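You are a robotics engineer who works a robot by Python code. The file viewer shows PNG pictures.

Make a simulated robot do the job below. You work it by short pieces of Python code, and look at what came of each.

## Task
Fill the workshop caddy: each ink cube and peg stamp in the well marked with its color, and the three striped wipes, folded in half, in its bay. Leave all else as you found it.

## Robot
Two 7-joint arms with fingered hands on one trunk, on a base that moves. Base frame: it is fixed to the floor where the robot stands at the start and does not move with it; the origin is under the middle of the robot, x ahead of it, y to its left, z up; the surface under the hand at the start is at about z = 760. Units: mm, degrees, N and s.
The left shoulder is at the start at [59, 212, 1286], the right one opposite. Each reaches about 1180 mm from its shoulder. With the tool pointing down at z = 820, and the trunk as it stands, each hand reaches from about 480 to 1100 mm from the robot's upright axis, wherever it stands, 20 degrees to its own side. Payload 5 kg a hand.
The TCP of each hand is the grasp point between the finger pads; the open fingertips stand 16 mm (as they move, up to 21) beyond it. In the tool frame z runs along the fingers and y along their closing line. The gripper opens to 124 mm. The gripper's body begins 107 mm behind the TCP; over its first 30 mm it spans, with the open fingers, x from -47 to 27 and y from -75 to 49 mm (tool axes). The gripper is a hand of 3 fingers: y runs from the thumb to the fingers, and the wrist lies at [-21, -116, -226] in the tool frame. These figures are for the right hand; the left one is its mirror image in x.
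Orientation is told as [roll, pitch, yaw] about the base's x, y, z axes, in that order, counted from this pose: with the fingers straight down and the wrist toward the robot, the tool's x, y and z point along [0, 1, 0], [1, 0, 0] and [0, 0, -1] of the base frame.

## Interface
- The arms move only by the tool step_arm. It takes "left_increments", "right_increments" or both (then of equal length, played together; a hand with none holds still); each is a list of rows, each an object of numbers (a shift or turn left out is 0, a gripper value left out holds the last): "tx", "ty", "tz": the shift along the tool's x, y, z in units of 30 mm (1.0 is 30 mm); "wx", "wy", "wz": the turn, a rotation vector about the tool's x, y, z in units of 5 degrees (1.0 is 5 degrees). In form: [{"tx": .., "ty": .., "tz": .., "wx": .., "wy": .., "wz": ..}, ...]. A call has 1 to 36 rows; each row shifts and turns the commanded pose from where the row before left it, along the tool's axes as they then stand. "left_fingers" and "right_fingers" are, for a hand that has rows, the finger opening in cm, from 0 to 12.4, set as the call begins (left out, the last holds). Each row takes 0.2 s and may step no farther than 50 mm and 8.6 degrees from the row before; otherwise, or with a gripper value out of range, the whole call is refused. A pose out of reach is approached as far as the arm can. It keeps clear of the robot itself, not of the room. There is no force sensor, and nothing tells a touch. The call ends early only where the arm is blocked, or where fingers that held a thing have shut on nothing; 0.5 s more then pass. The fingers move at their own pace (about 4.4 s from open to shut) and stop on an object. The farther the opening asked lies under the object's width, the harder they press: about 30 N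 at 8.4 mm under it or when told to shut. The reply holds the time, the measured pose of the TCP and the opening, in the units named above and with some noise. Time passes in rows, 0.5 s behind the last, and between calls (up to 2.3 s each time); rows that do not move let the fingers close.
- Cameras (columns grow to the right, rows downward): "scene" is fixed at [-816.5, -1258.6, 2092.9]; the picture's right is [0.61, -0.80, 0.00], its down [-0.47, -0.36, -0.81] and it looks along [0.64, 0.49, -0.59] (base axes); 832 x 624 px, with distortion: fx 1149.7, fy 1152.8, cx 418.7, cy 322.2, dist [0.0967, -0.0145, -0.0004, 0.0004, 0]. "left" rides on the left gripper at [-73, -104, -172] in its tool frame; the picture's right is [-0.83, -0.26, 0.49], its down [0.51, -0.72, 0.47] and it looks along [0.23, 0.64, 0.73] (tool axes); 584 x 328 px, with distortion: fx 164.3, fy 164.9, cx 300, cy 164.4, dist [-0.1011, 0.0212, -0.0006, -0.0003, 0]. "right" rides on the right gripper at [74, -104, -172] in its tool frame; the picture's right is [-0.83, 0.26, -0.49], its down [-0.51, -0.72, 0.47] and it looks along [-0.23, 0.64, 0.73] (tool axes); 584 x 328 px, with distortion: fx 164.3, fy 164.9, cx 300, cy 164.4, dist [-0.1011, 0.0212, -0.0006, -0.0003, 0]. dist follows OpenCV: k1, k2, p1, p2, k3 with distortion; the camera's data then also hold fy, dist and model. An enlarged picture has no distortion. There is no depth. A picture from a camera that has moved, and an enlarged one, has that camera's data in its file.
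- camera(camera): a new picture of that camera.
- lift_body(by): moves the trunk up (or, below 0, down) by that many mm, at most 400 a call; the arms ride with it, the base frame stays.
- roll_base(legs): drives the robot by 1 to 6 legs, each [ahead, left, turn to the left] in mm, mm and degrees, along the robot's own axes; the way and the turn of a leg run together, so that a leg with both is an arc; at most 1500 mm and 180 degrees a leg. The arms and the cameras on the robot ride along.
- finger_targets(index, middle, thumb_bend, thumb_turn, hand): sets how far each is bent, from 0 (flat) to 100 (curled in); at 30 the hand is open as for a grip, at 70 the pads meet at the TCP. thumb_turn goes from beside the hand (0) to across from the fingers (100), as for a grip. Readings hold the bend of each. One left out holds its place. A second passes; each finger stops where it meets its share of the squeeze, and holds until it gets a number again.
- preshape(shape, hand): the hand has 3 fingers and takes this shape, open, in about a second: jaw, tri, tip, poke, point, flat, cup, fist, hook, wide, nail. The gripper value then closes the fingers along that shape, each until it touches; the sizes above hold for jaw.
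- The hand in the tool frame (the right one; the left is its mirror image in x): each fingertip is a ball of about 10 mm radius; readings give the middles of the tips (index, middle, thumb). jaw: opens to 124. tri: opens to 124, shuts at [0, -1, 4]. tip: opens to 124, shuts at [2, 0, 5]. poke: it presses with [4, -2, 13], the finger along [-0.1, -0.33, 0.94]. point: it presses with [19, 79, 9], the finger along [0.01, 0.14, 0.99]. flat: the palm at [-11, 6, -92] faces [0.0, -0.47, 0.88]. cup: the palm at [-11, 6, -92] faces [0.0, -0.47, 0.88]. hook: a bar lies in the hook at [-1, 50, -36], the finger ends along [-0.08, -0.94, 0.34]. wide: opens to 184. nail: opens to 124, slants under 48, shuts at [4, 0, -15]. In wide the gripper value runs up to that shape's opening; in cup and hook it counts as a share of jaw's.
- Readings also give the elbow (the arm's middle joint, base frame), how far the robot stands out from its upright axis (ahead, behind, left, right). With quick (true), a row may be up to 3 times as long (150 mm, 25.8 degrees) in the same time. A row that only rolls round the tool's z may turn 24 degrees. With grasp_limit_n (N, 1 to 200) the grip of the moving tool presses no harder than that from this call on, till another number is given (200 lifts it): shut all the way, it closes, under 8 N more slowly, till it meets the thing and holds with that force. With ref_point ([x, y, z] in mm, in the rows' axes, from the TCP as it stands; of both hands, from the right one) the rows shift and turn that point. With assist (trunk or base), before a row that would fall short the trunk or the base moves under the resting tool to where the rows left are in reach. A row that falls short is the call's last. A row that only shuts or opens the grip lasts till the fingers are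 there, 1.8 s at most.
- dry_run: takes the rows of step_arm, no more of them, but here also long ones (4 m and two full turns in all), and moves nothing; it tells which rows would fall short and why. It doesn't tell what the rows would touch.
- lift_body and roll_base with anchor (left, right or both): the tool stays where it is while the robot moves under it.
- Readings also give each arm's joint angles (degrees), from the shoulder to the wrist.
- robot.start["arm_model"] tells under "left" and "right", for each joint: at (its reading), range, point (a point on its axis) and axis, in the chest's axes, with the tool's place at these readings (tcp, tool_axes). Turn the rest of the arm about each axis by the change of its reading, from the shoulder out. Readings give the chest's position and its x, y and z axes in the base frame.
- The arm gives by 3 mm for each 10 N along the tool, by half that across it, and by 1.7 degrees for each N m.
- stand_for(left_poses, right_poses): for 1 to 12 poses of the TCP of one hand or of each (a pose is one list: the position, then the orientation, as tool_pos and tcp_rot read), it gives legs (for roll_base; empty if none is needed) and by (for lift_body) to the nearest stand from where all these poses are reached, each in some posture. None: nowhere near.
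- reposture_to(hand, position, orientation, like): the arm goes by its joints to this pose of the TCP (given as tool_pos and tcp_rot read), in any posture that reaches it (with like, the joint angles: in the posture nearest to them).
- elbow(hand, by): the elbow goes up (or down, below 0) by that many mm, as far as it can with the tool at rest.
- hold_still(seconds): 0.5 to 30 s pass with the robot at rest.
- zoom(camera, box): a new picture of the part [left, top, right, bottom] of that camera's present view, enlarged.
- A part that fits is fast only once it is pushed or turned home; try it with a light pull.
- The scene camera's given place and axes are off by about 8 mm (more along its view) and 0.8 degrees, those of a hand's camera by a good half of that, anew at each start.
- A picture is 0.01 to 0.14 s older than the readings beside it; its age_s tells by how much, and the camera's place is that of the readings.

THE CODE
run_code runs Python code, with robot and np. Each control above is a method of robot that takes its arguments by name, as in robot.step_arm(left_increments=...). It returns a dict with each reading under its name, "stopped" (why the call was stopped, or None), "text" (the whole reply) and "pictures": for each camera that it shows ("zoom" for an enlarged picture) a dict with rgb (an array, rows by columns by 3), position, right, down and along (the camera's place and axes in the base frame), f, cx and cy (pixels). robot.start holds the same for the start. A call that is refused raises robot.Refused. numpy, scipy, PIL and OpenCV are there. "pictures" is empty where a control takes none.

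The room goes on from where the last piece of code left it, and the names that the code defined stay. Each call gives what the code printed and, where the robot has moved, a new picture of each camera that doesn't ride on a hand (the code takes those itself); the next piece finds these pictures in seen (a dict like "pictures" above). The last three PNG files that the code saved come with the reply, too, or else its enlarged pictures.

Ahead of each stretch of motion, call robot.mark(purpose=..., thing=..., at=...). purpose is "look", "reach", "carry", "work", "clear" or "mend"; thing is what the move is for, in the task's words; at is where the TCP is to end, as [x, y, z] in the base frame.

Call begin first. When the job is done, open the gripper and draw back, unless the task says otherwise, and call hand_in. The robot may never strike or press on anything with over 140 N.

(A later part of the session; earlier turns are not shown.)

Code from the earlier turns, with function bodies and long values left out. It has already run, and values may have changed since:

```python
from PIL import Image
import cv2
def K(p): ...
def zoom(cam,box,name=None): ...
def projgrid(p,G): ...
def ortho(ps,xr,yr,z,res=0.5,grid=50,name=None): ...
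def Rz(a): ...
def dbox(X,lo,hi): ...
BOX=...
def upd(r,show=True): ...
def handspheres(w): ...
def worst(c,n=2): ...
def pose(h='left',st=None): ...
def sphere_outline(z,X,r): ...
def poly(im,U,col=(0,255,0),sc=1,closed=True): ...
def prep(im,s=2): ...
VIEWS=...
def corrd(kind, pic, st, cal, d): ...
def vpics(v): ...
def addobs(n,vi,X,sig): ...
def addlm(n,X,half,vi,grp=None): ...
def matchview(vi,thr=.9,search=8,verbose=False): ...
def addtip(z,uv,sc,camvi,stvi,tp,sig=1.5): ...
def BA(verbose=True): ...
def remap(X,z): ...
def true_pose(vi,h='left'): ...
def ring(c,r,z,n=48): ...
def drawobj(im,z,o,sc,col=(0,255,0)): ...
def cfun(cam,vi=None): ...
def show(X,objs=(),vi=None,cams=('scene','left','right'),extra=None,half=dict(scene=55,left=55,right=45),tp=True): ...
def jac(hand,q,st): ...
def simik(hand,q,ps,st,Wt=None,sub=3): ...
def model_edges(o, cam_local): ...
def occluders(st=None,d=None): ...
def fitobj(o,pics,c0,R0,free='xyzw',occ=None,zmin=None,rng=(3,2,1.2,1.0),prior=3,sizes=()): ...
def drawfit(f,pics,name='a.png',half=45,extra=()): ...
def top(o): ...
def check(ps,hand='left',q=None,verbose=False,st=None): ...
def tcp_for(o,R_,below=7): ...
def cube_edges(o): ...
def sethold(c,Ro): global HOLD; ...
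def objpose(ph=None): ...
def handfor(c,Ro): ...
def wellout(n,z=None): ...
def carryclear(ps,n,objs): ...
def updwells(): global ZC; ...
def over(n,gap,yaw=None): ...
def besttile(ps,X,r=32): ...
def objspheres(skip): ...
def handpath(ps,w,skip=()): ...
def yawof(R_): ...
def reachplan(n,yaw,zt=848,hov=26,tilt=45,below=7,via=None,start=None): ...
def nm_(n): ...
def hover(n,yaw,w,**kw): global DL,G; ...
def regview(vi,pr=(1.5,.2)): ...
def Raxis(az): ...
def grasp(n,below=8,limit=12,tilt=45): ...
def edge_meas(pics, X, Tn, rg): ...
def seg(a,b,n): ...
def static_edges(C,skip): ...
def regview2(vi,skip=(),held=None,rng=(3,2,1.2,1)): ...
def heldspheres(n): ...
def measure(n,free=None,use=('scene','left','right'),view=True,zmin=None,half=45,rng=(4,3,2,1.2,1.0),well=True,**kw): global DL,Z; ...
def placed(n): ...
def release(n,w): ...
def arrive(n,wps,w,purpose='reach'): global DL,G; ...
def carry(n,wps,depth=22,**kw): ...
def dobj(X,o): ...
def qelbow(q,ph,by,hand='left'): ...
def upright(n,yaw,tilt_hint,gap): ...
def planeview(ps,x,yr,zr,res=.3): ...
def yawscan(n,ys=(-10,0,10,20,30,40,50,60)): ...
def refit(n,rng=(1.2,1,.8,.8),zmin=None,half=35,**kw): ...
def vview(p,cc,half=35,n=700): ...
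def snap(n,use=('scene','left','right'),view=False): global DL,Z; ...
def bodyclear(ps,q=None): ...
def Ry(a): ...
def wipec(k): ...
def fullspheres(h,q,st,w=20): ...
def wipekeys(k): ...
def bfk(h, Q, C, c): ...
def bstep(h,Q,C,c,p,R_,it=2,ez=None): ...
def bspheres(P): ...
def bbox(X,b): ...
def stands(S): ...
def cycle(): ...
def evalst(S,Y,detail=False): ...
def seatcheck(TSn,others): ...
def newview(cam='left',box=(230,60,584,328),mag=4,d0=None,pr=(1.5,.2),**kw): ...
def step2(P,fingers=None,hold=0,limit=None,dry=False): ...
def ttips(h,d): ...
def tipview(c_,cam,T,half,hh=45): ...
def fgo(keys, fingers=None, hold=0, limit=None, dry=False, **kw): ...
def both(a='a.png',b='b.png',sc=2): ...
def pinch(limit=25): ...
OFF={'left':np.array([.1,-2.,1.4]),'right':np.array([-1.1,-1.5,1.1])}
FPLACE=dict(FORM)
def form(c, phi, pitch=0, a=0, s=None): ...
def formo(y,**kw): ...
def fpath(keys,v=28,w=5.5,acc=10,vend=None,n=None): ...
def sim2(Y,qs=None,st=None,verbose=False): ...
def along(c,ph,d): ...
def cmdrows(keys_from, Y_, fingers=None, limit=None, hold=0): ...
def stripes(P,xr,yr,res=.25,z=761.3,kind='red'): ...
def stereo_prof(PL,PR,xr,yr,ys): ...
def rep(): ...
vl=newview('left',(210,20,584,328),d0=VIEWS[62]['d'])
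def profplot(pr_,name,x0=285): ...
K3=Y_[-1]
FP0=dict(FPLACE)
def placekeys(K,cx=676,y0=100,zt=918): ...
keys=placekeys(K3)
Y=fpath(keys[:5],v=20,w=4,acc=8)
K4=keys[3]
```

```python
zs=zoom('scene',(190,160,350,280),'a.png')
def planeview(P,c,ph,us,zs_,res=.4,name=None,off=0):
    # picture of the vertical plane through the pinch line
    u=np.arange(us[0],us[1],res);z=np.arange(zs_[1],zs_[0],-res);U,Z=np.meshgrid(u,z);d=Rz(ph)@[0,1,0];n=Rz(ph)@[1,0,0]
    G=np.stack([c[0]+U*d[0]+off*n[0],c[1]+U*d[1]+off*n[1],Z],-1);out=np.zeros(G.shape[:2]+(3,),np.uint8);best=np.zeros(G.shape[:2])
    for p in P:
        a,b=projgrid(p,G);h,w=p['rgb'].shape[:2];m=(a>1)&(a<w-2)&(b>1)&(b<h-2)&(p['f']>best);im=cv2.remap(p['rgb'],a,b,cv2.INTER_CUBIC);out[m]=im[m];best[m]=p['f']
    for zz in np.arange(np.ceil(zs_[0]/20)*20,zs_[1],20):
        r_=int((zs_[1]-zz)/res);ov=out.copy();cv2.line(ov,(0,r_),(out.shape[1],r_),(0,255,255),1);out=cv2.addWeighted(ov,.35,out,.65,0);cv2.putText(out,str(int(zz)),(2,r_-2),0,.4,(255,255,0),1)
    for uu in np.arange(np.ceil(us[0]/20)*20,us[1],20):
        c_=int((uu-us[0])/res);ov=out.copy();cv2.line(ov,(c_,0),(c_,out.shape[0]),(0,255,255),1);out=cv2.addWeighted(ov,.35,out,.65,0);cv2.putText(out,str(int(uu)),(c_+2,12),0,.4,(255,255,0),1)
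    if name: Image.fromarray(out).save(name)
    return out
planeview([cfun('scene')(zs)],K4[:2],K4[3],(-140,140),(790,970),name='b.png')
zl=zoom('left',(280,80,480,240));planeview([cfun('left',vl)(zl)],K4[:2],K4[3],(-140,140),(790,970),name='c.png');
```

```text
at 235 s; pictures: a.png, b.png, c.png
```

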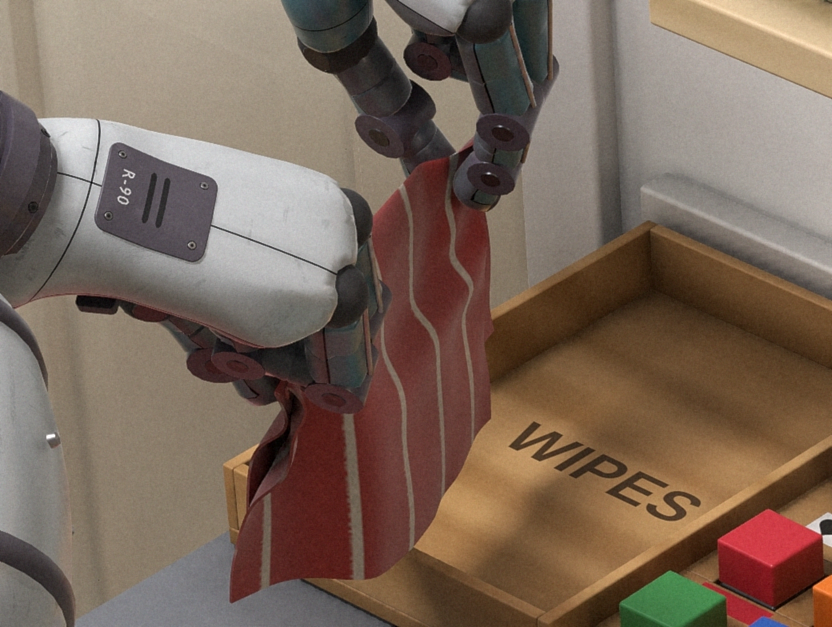

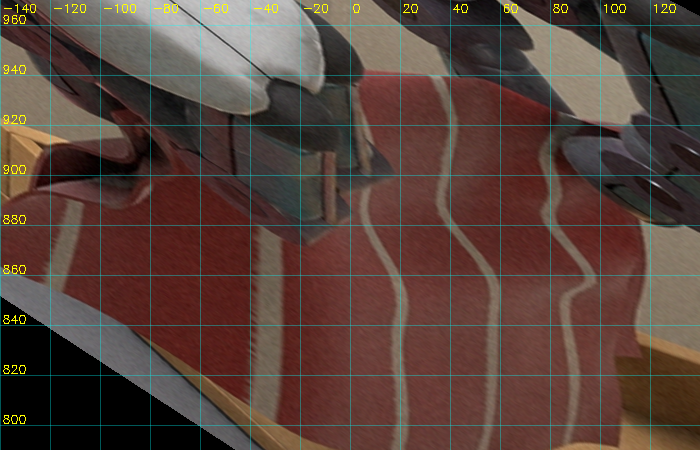

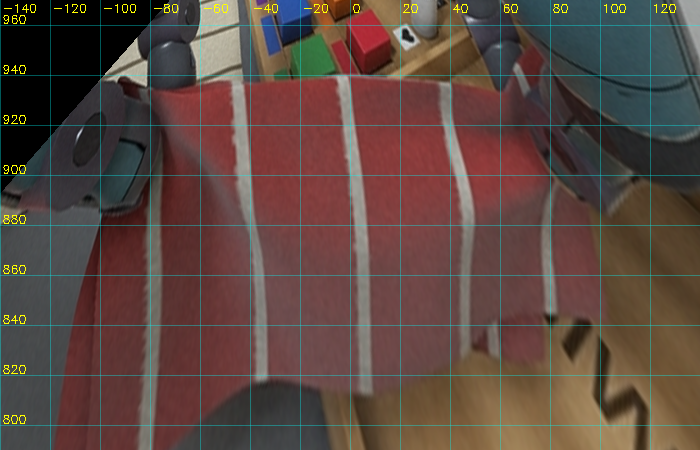

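```python
BAYC=np.array([681.5,150.7]);RB=Rz(-1.4)
WALLS={'left':([-124,82.7,760],[124,89,799]),'right':([-124,-89,760],[124,-82.7,799]),'front':([-125,-89,760],[-118.5,89,799]),'back':([118.5,-89,760],[125,89,799]),'floor':([-124,-89,760],[124,89,769.5])}
def bayclear(Y,w=0):
    m={}
    for y in Y:
        f=form(y[:3],y[3],y[4],y[5])
        for h in f:
            p,R_=f[h];H=handspheres(w);mm=np.array([1 if h=='left' else -1,1,1]);C=p+(H[:,:3]*mm)@R_.T;C=(C-[*BAYC,0])@RB
            for k,b in WALLS.items(): m[h[0]+'-'+k]=min(m.get(h[0]+'-'+k,1e9),(dbox(C,*b)-H[:,3]).min())
    return worst(m,4)
for y,z,pt in[(186,799,22),(186,802,22),(182,800,25),(186,798,15),(190,805,25),(180,795,20)]:
    print((y,z,pt),bayclear([(678,y,z,-91.4,pt,1)],0),bayclear([(678,y,z,-91.4,pt,1)],22)[:2])
kk=[K4,(640,122,921,-85,0,.95),(677,97,908,-91.4,0,1),(677,93,872,-91.4,0,1),(678,140,842,-91.4,11,1),(679,185,801,-91.4,22,1)]
Y=fpath(kk,v=18,w=4,acc=8,vend=4);print(len(Y),sim2(Y)[0],bayclear(Y));print(Y.round(1))
print(fgo(kk,dry=True,v=18,w=4,acc=8,vend=4))
```

```text
(186, 799, 22) [('r-floor', -19), ('l-floor', -18), ('l-back', -16), ('r-front', 17)] [('l-floor', -18), ('r-floor', -18)]
(186, 802, 22) [('r-floor', -19), ('l-back', -16), ('l-floor', -15), ('r-front', 17)] [('r-floor', -19), ('l-floor', -18)]
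(182, 800, 25) [('r-floor', -18), ('l-floor', -17), ('l-back', -16), ('r-front', 17)] [('l-floor', -20), ('r-floor', -18)]
(186, 798, 15) [('r-floor', -20), ('l-floor', -19), ('l-back', -16), ('r-left', 17)] [('r-floor', -20), ('l-floor', -18)]
(190, 805, 25) [('r-floor', -20), ('l-back', -16), ('l-floor', -16), ('r-front', 17)] [('r-floor', -20), ('l-back', -16)]
(180, 795, 20) [('l-floor', -19), ('r-floor', -18), ('l-back', -16), ('r-front', 17)] [('l-floor', -19), ('r-floor', -19)]
21 [('l-j4', -14292), ('r-j1', -5997), ('l-j5', -3493), ('l-j7', -3088), ('r-j6', -2512), ('l-j3', -2344)] [('l-floor', -26), ('r-floor', -24), ('r-front', -17), ('l-back', -15)]
[[563.8 149.4 923.  -68.9   0.    0.8]
 [573.8 147.5 922.9 -71.2   0.    0.8]
 [588.  143.6 922.8 -74.4   0.    0.8]
 [602.2 138.7 922.5 -77.5   0.    0.9]
 [616.2 133.  922.  -80.4   0.    0.9]
 [630.1 126.7 921.5 -83.1   0.    0.9]
 [643.9 120.  920.7 -85.7   0.    1. ]
 [657.2 112.3 918.5 -88.1   0.    1. ]
 [669.8 103.8 914.6 -90.2   0.    1. ]
 [677.   96.  904.1 -91.4   0.    1. ]
 [677.   93.9 887.1 -91.4   0.    1. ]
 [677.   93.2 870.  -91.4   0.    1. ]
 [677.3 105.1 858.3 -91.4   2.8   1. ]
 [677.6 120.9 851.6 -91.4   6.5   1. ]
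 [677.9 136.4 844.4 -91.4  10.2   1. ]
 [678.2 150.1 834.  -91.4  13.4   1. ]
 [678.5 162.7 823.1 -91.4  16.5   1. ]
 [678.7 172.3 814.  -91.4  18.9   1. ]
 [678.9 179.2 807.1 -91.4  20.5   1. ]
 [679.  183.3 802.8 -91.4  21.6   1. ]
 [679.  185.  801.  -91.4  22.    1. ]]
every row is in reach
left fingertips at the last pose, as now bent (base frame): [[664.0, 81.0, 1074.0], [687.0, 107.0, 1144.0], [656.0, 98.0, 1077.0]]
right fingertips at the last pose, as now bent (base frame): [[427.0, 22.0, 1073.0], [405.0, 23.0, 1148.0], [412.0, 36.0, 1075.0]]
at 235 s; pictures: scene
```

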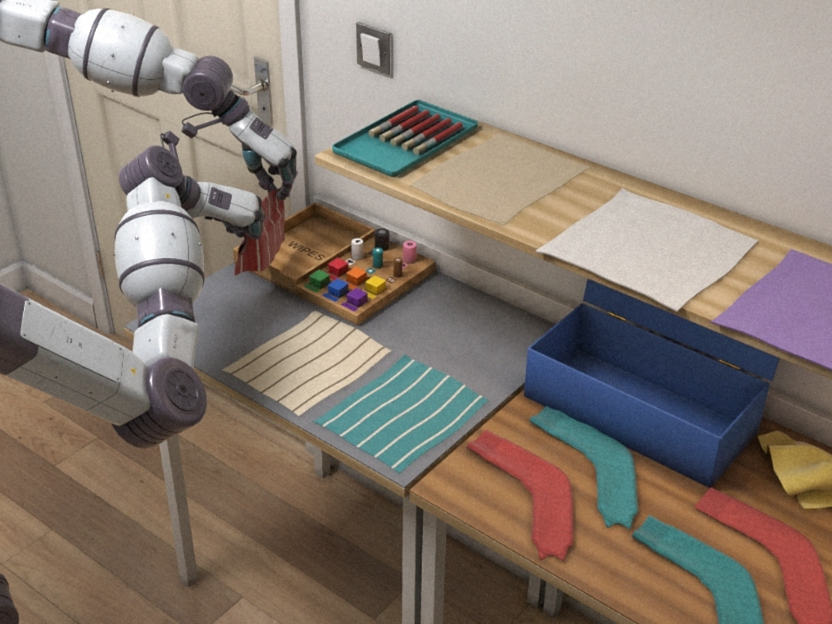

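```python
RB=np.array([[0,1,0],[1,0,0],[0,0,-1.]])
import types,dis
mine={'F0','FP0','K0','K1','K2','K3','K4','Kc','PL','PR','D','zs','zl','kk','oa','ob','im','pr_','L_','T','W','p','R_','s','r','c','f','k','m','y','o','n','Y','Y_','z','pt','tl','tr','toe','out','a_','WALLS','BAYC','keys','h','x','i','nm','lo','hi','y0','dz','yax','c1','c2','ph','rep','stripes'}
def gl(co):
    o={i.argval for i in dis.get_instructions(co) if i.opname=='LOAD_GLOBAL'}
    for c_ in co.co_consts:
        if isinstance(c_,types.CodeType): o|=gl(c_)
    return o
for n_,f_ in list(globals().items()):
    if isinstance(f_,types.FunctionType) and f_.__globals__ is globals():
        u=gl(f_.__code__)&mine
        if u: print(n_,u)
RBAY=Rz(-1.4)
def bayclear(Y,w=0):
    m={}
    for y in Y:
        f=form(y[:3],y[3],y[4],y[5])
        for h in f:
            p,R_=f[h];H=handspheres(w);mm=np.array([1 if h=='left' else -1,1,1]);C=p+(H[:,:3]*mm)@R_.T;C=(C-[*BAYC,0])@RBAY
            for k,b in WALLS.items(): m[h[0]+'-'+k]=min(m.get(h[0]+'-'+k,1e9),(dbox(C,*b)-H[:,3]).min())
    return worst(m,4)
for y,z,pt in[(186,799,22),(186,802,22),(182,800,25),(186,798,15),(190,805,25),(180,795,20)]:
    print((y,z,pt),bayclear([(678,y,z,-91.4,pt,1)],0),bayclear([(678,y,z,-91.4,pt,1)],22)[:2])
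Y=fpath(kk,v=18,w=4,acc=8,vend=4);print(len(Y),sim2(Y)[0],bayclear(Y))
print(fgo(kk,dry=True,v=18,w=4,acc=8,vend=4))
```

```text
measure {'rep'}
refit {'rep'}
stereo_prof {'stripes'}
bayclear {'WALLS', 'BAYC'}
(186, 799, 22) [('r-front', 4), ('l-left', 8), ('r-left', 9), ('l-floor', 15)] [('r-left', 1), ('l-left', 1)]
(186, 802, 22) [('r-front', 6), ('l-left', 11), ('r-left', 11), ('l-floor', 18)] [('r-left', 3), ('r-front', 3)]
(182, 800, 25) [('r-front', 4), ('l-left', 10), ('r-left', 11), ('l-floor', 16)] [('r-front', 1), ('l-left', 2)]
(186, 798, 15) [('r-front', 6), ('l-left', 12), ('r-left', 12), ('l-floor', 15)] [('r-front', 3), ('r-left', 4)]
(190, 805, 25) [('r-front', 7), ('r-left', 9), ('l-left', 9), ('l-floor', 21)] [('r-left', 1), ('l-left', 2)]
(180, 795, 20) [('r-front', 2), ('l-left', 12), ('l-floor', 12), ('r-floor', 12)] [('r-front', 0), ('l-left', 3)]
21 [('r-j2', 9), ('mutual', 14), ('r-j6', 15), ('l-j5', 26), ('l-handle', 26), ('l-j3', 39)] [('r-front', 6), ('l-left', 11), ('r-left', 11), ('l-floor', 17)]
every row is in reach
left fingertips at the last pose, as now bent (base frame): [[754.0, 173.0, 803.0], [747.0, 217.0, 868.0], [757.0, 192.0, 799.0]]
right fingertips at the last pose, as now bent (base frame): [[603.0, 178.0, 807.0], [544.0, 204.0, 850.0], [597.0, 196.0, 799.0]]
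at 235 s; pictures: scene
```

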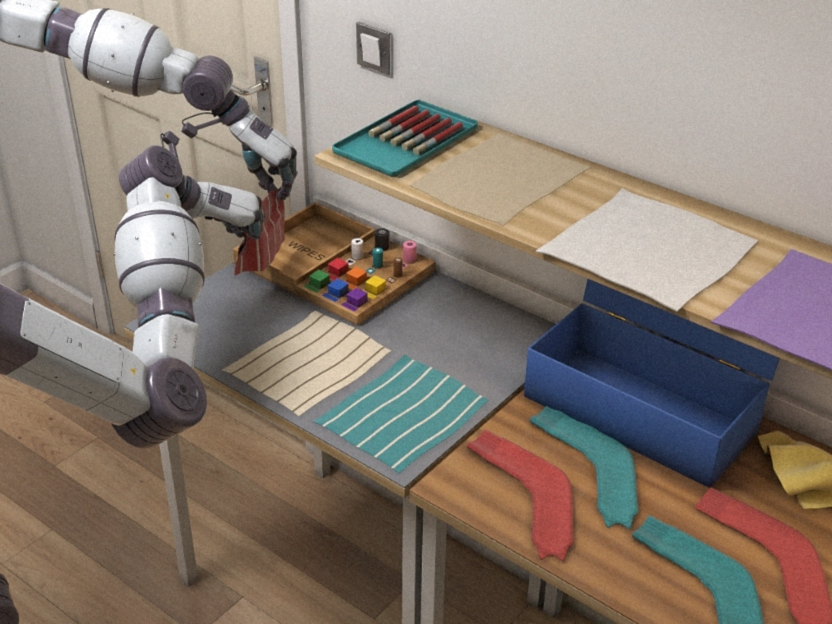

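```python
kk=[K4,(640,122,921,-85,0,.95),(679,97,908,-91.4,0,1),(679,93,872,-91.4,0,1),(680,140,842,-91.4,10,1),(681,182,808,-91.4,19,1)]
Y=fpath(kk,v=18,w=4,acc=8,vend=4);print(len(Y),sim2(Y)[0],bayclear(Y))
r=fgo(kk,v=18,w=4,acc=8,vend=4);K5=kk[-1]
rep();both()
zs=zoom('scene',(200,150,400,300),'c.png')
```

```text
20 [('r-j2', 10), ('r-j6', 15), ('mutual', 16), ('l-handle', 25), ('l-j5', 28), ('l-j3', 39)] [('r-front', 14), ('r-left', 20), ('l-left', 20), ('l-floor', 25)]
left err [-1.04 -0.42  0.02] pos [759.0, 182.4, 811.0] w 10.4 elbow [327.1, 521.0, 1104.0] q [85.6, 33.6, -70.8, 40.2, 134.9, -50.9, -107.2] tips [[-3.4, 12.1, 4.9], [0.0, -7.3, 1.9]]
right err [-0.16  0.05  0.76] pos [598.8, 184.5, 812.2] w 8.0 elbow [139.1, 14.9, 1014.1] q [76.7, -10.3, -84.4, 60.5, -9.8, -100.2, 141.1] tips [[2.8, 10.2, 4.0], [-1.0, -10.8, 2.1]]
left pos [759.  182.4 811. ] slope 18.80 w 10.4 [69.0, 100.0, 72.0, 100.0] [[-3.4, 12.1, 4.9], [0.0, -7.3, 1.9]] [[755.9, 167.4, 810.8], [760.6, 186.6, 808.4]]
right pos [598.8 184.5 812.2] slope 18.40 w 8.0 [70.0, 100.0, 68.0, 100.0] [[2.8, 10.2, 4.0], [-1.0, -10.8, 2.1]] [[603.2, 174.2, 813.7], [597.3, 193.5, 806.4]]
at 240 s; pictures: scene, a.png, b.png, c.png
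```

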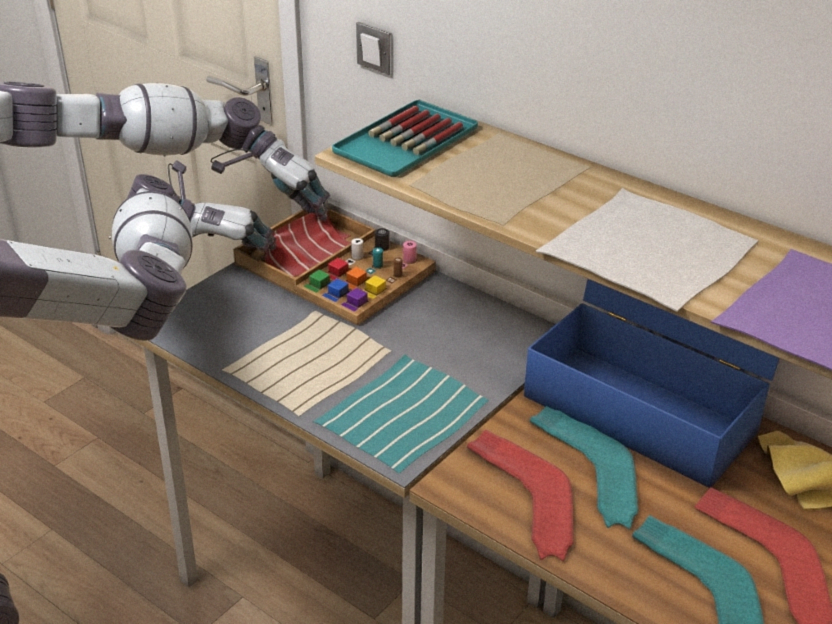

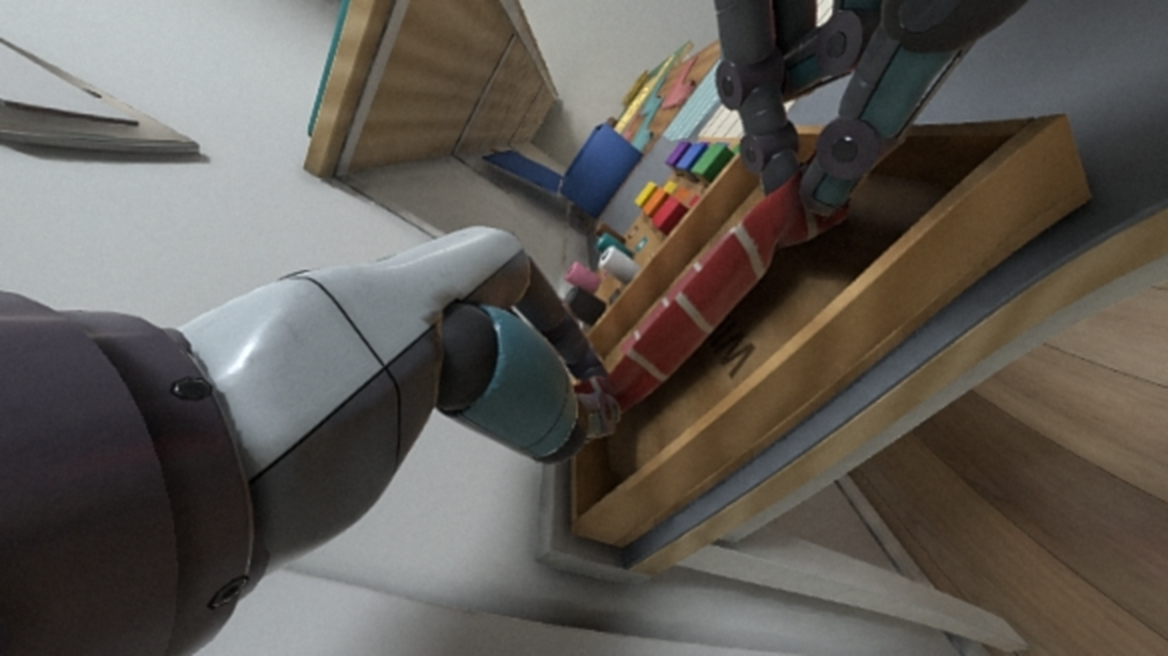

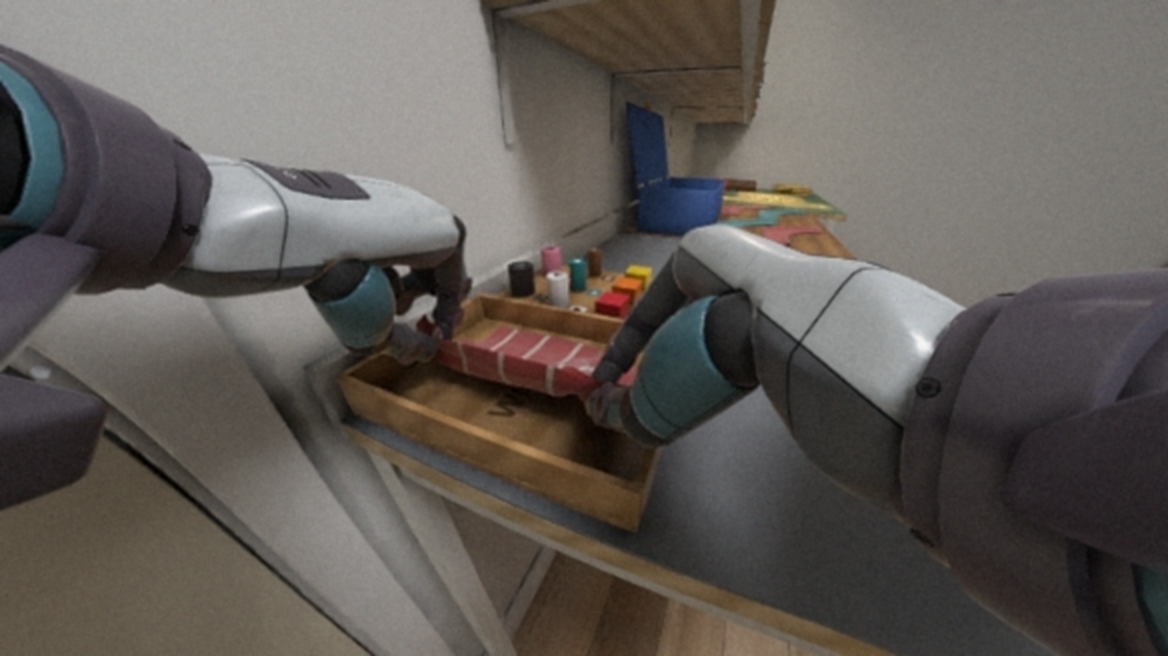

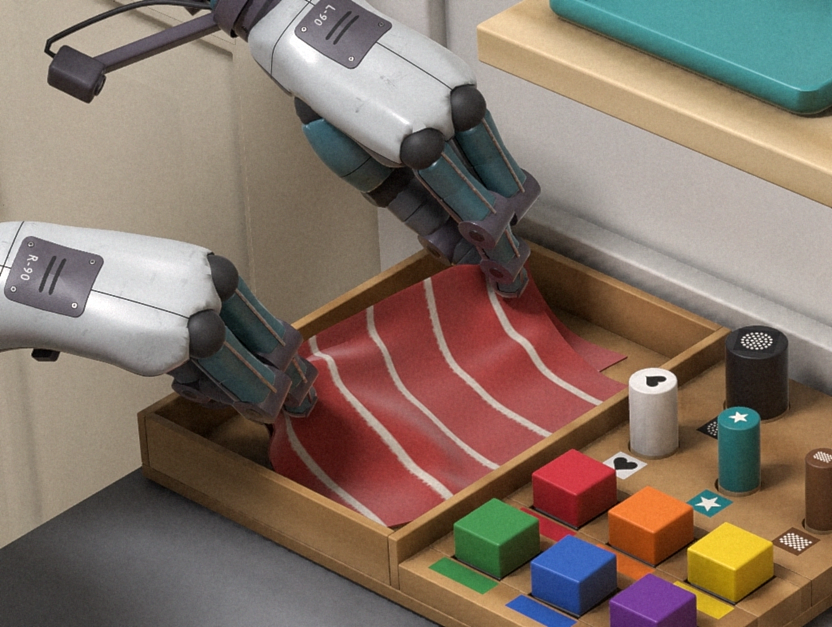

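```python
ortho([cfun('scene')(zs)],(540,830),(30,280),771,.4,20,'a.png')
zl=zoom('left',(370,40,470,130));z_=cfun('left',vl)(zl);im=np.clip(z_['rgb']*1.5,0,255).astype(np.uint8)
p,R_=pose('right');H=handspheres(0);C=p+OFF['right']+(H[:,:3]*[-1,1,1])@R_.T
for X,rr in zip(C[:8],H[:8,3]): poly(im,sphere_outline(z_,X,rr),(255,255,0))
Image.fromarray(im).save('b.png')
```

```text
at 240 s; pictures: a.png, b.png
```

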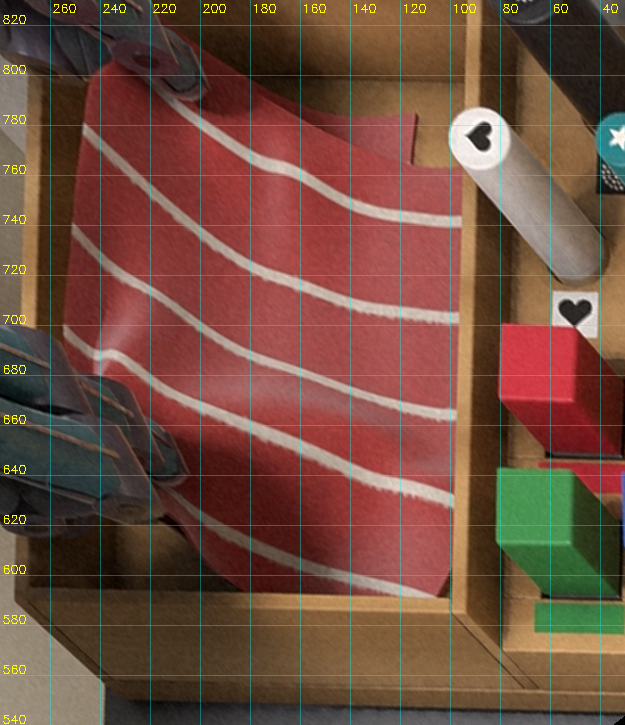

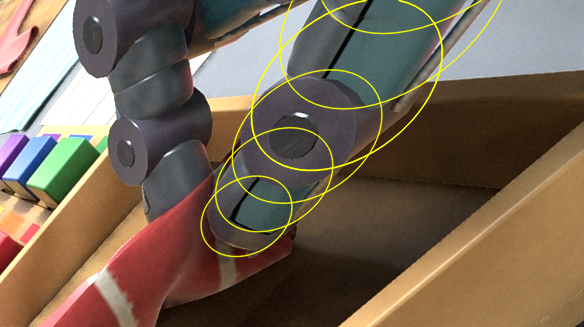

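```python
robot.mark(purpose='clear',thing='red striped wipe',at=[755.,195.,860.])
Y_=[(681,183.5,806,-91.4,19.5,1),(681,185,805,-91.4,20,1),(681,185.5,805,-91.4,20,1),(681,186,807,-91.4,20,1),(681,188,813,-91.4,19,1),(680,191,823,-91.4,17,1),(679,194,836,-91,14,1),(677,196,849,-90,11,1),(675,197,858,-89,9,1),(674,197,862,-88.5,8,1)]
print(bayclear(Y_,20),sim2(np.array(Y_))[0])
r=upd(robot.step_arm(**cmdrows(K5,Y_,2.4)));K6=Y_[-1]
rep();both()
zs=zoom('scene',(200,150,400,300),'c.png')
```

```text
[('r-left', 7), ('l-left', 8), ('r-front', 9), ('l-floor', 18)] [('r-j2', 12), ('r-j6', 14), ('mutual', 15), ('l-handle', 23), ('l-j5', 28), ('l-wall2', 44)]
left pos [752.7 200.7 864.8] slope 7.70 w 25.6 [61.0, 93.0, 62.0, 100.0] [[-1.8, 22.4, 4.6], [-0.1, -23.1, 3.1]] [[750.8, 175.9, 864.3], [755.6, 221.0, 860.2]]
right pos [591.9 194.8 866.2] slope 7.70 w 24.6 [61.0, 93.0, 62.0, 100.0] [[1.8, 22.5, 5.8], [-0.4, -22.7, 3.4]] [[598.7, 172.4, 865.5], [589.6, 216.4, 860.0]]
at 242 s; pictures: scene, a.png, b.png, c.png
```

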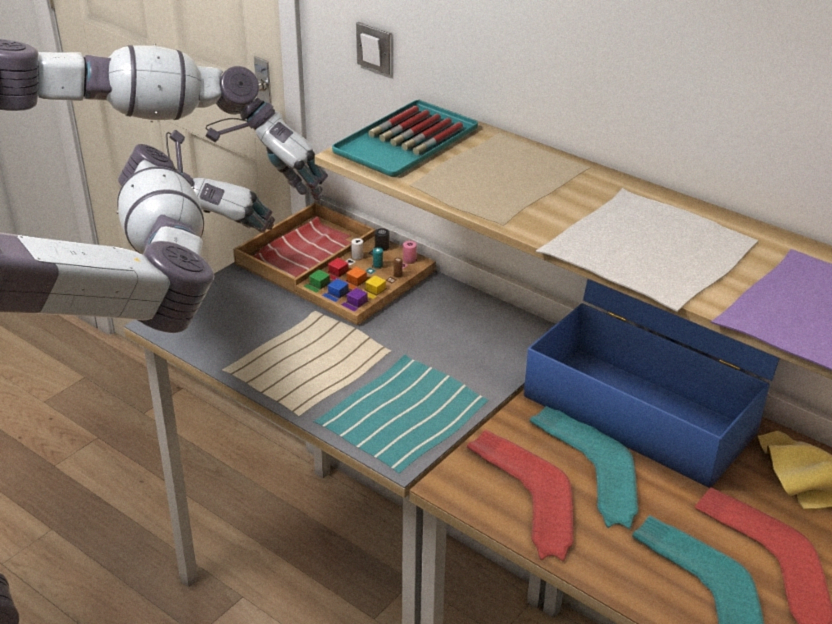

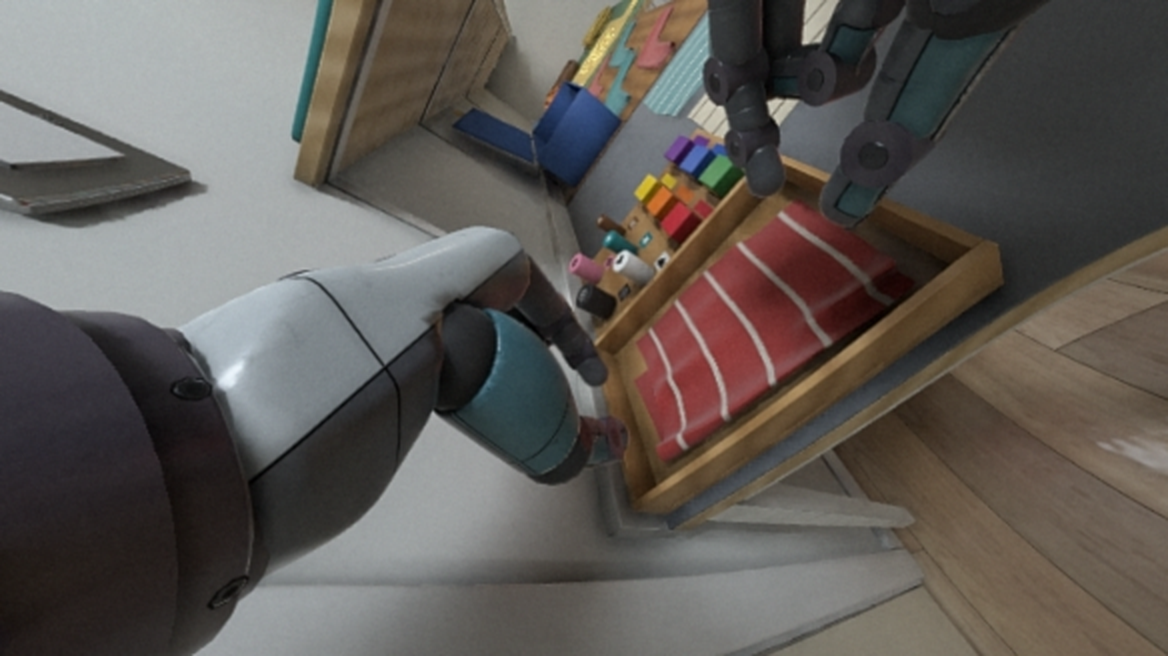

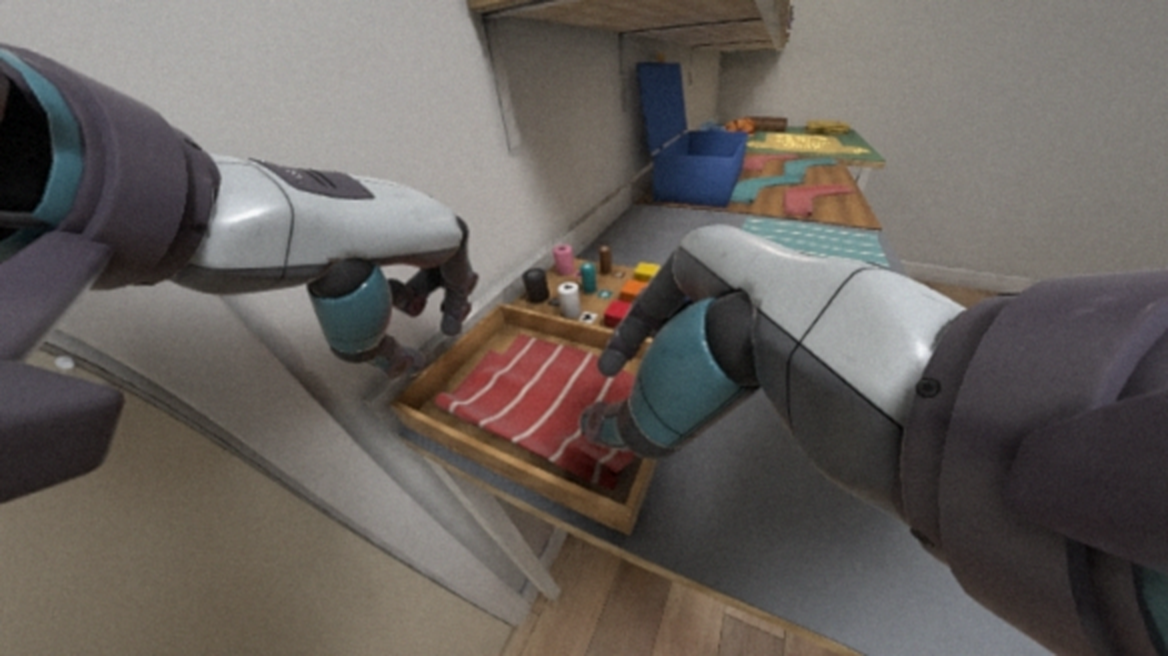

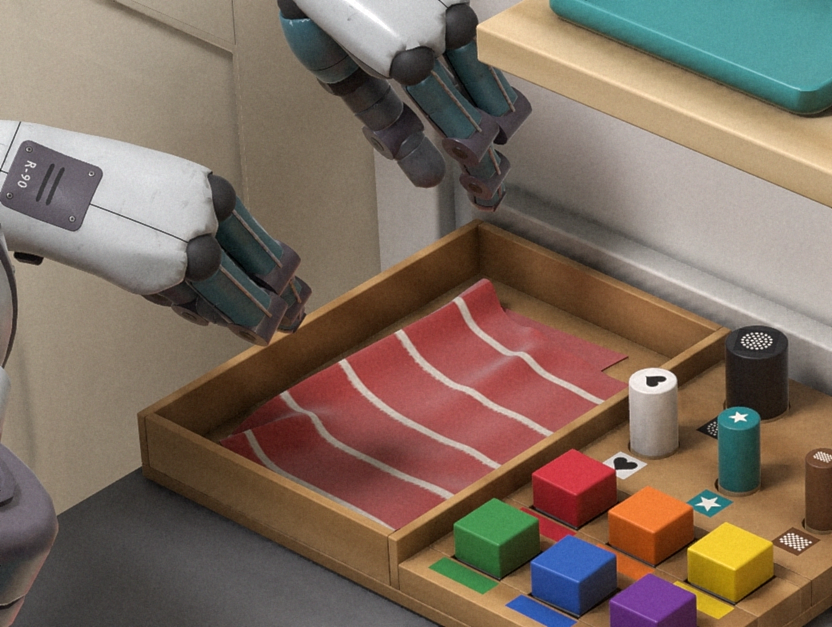

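```python
vl=newview('left',(280,40,530,270),d0=VIEWS[64]['d']);vr=newview('right',(180,100,350,280),d0=VIEWS[65]['d'])
PL,PR=vpics(VIEWS[vl]),vpics(VIEWS[vr])
ortho(PL,(545,815),(50,250),772,.35,20,'a.png');ortho(PR,(545,815),(50,250),772,.35,20,'b.png');ortho([cfun('scene')(zs)],(545,815),(50,250),772,.35,20,'c.png');
```

```text
view 66 left matches 8 rms 0.34 d [ 0.45 -1.94  1.79 -0.08 -0.1   0.05]
view 67 right matches 3 rms 0.3 d [-2.54 -0.13 -1.3   0.05  0.1  -0.14]
at 242 s; pictures: a.png, b.png, c.png
```

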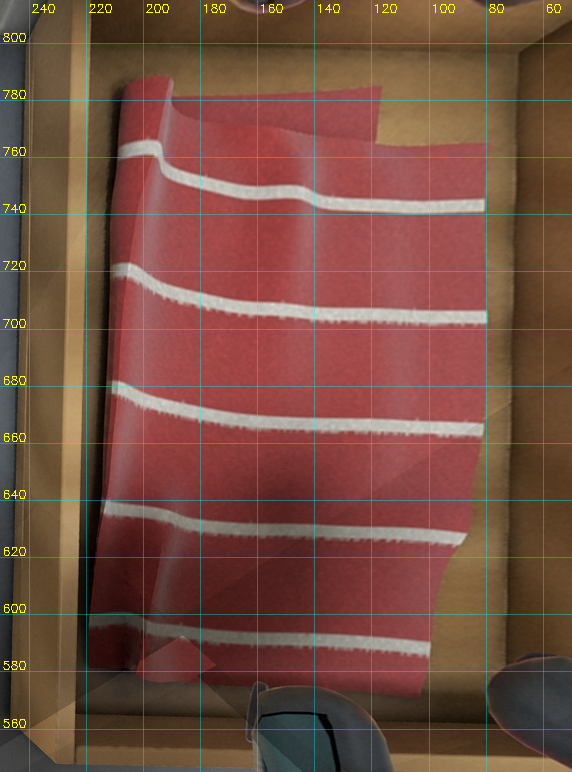

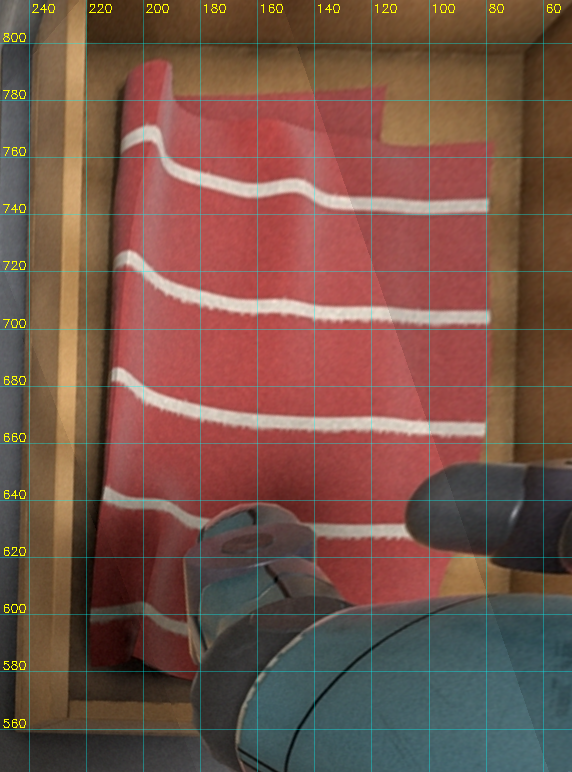

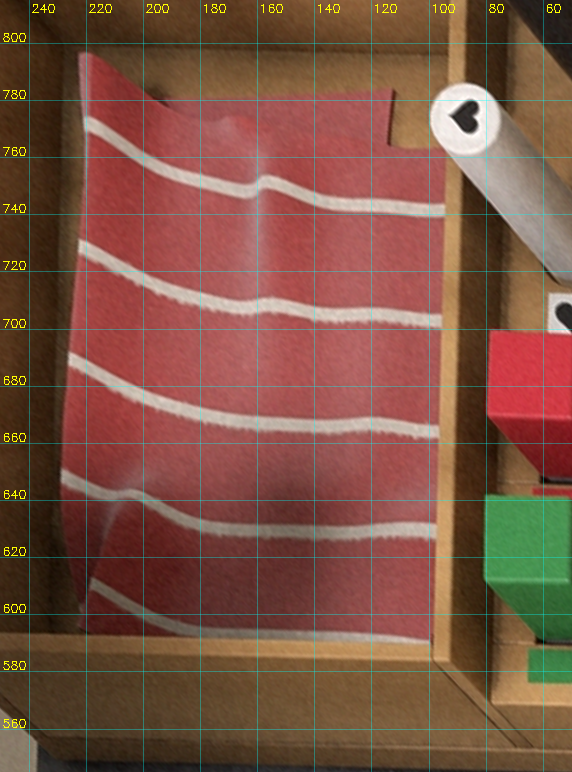

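```python
print(PL[-1]['position'],PR[-1]['position'])
def stripes2(P,xr,yr,res=.25,z=772,test=None):
    o=ortho(P,xr,yr,z,res,0).astype(float);m=(o[...,1]/(o[...,0]+1)>.8)&(o[...,2]/(o[...,0]+1)>.7)&(o[...,0]>70)&(o[...,0]>=o[...,2]+2) if test is None else test(o);pts=[]
    for c_ in range(0,m.shape[1],2):
        d=np.diff(np.r_[0,m[:,c_].astype(int),0]);a=np.where(d>0)[0];b=np.where(d<0)[0]
        for i,j in zip(a,b):
            if 2.5<(j-i)*res<10: pts.append((xr[1]-(i+j-1)/2*res,yr[1]-c_*res,z))
    return np.array(pts)
def prof2(Pa,Pb,xs,xr=(560,800),yr=(70,235),test=None,wd=17):
    A,B=stripes2(Pa,xr,yr,test=test),stripes2(Pb,xr,yr,test=test);ca,cb=Pa[-1]['position'],Pb[-1]['position'];out=[]
    for x0 in xs:
        a=A[abs(A[:,0]-x0)<wd];b=B[abs(B[:,0]-x0)<wd];o=[]
        if len(a) and len(b):
            vb=b-cb;vb/=np.linalg.norm(vb,axis=1)[:,None]
            for p in a:
                va=p-ca;va/=np.linalg.norm(va);n=np.cross(cb-ca,va);n/=np.linalg.norm(n);e=abs(vb@n)*280;k=e.argmin()
                if e[k]<.4:
                    t=np.linalg.lstsq(np.c_[va,-vb[k]],cb-ca,rcond=None)[0];o.append(ca+t[0]*va)
        out.append(np.array(o))
    return out
def plot2(pr_,name):
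    im=np.full((len(pr_)*170,950,3),255,np.uint8)
    for i,o in enumerate(pr_):
        y0=170*i+150;cv2.line(im,(0,y0),(950,y0),(180,180,180),1)
        for dz in(5,10,15,20,25): cv2.line(im,(0,y0-5*dz),(950,y0-5*dz),(230,230,230),1)
        for y in range(60,250,20): cv2.line(im,((245-y)*5,y0-130),((245-y)*5,y0+5),(230,230,230),1);cv2.putText(im,str(y),((245-y)*5-12,y0+18),0,.4,(0,0,0),1)
        for p in o: cv2.circle(im,(int((245-p[1])*5),int(y0-(p[2]-769.5)*5)),1,(200,0,0),-1)
    Image.fromarray(im).save(name)
plot2(prof2(PL,PR,[755,713,673,634,595]),'a.png')
z=zoom('left',(305,170,375,240));Image.fromarray(np.clip(z['rgb']*1.4,0,255).astype(np.uint8)).resize((1000,1000*z['rgb'].shape[0]//z['rgb'].shape[1])).save('b.png')
z=zoom('left',(400,110,480,180));Image.fromarray(np.clip(z['rgb']*1.8,0,255).astype(np.uint8)).resize((1000,1000*z['rgb'].shape[0]//z['rgb'].shape[1])).save('c.png')
```

```text
[638.42 325.31 985.31] [ 529.21  321.01 1031.09]
at 242 s; pictures: a.png, b.png, c.png
```

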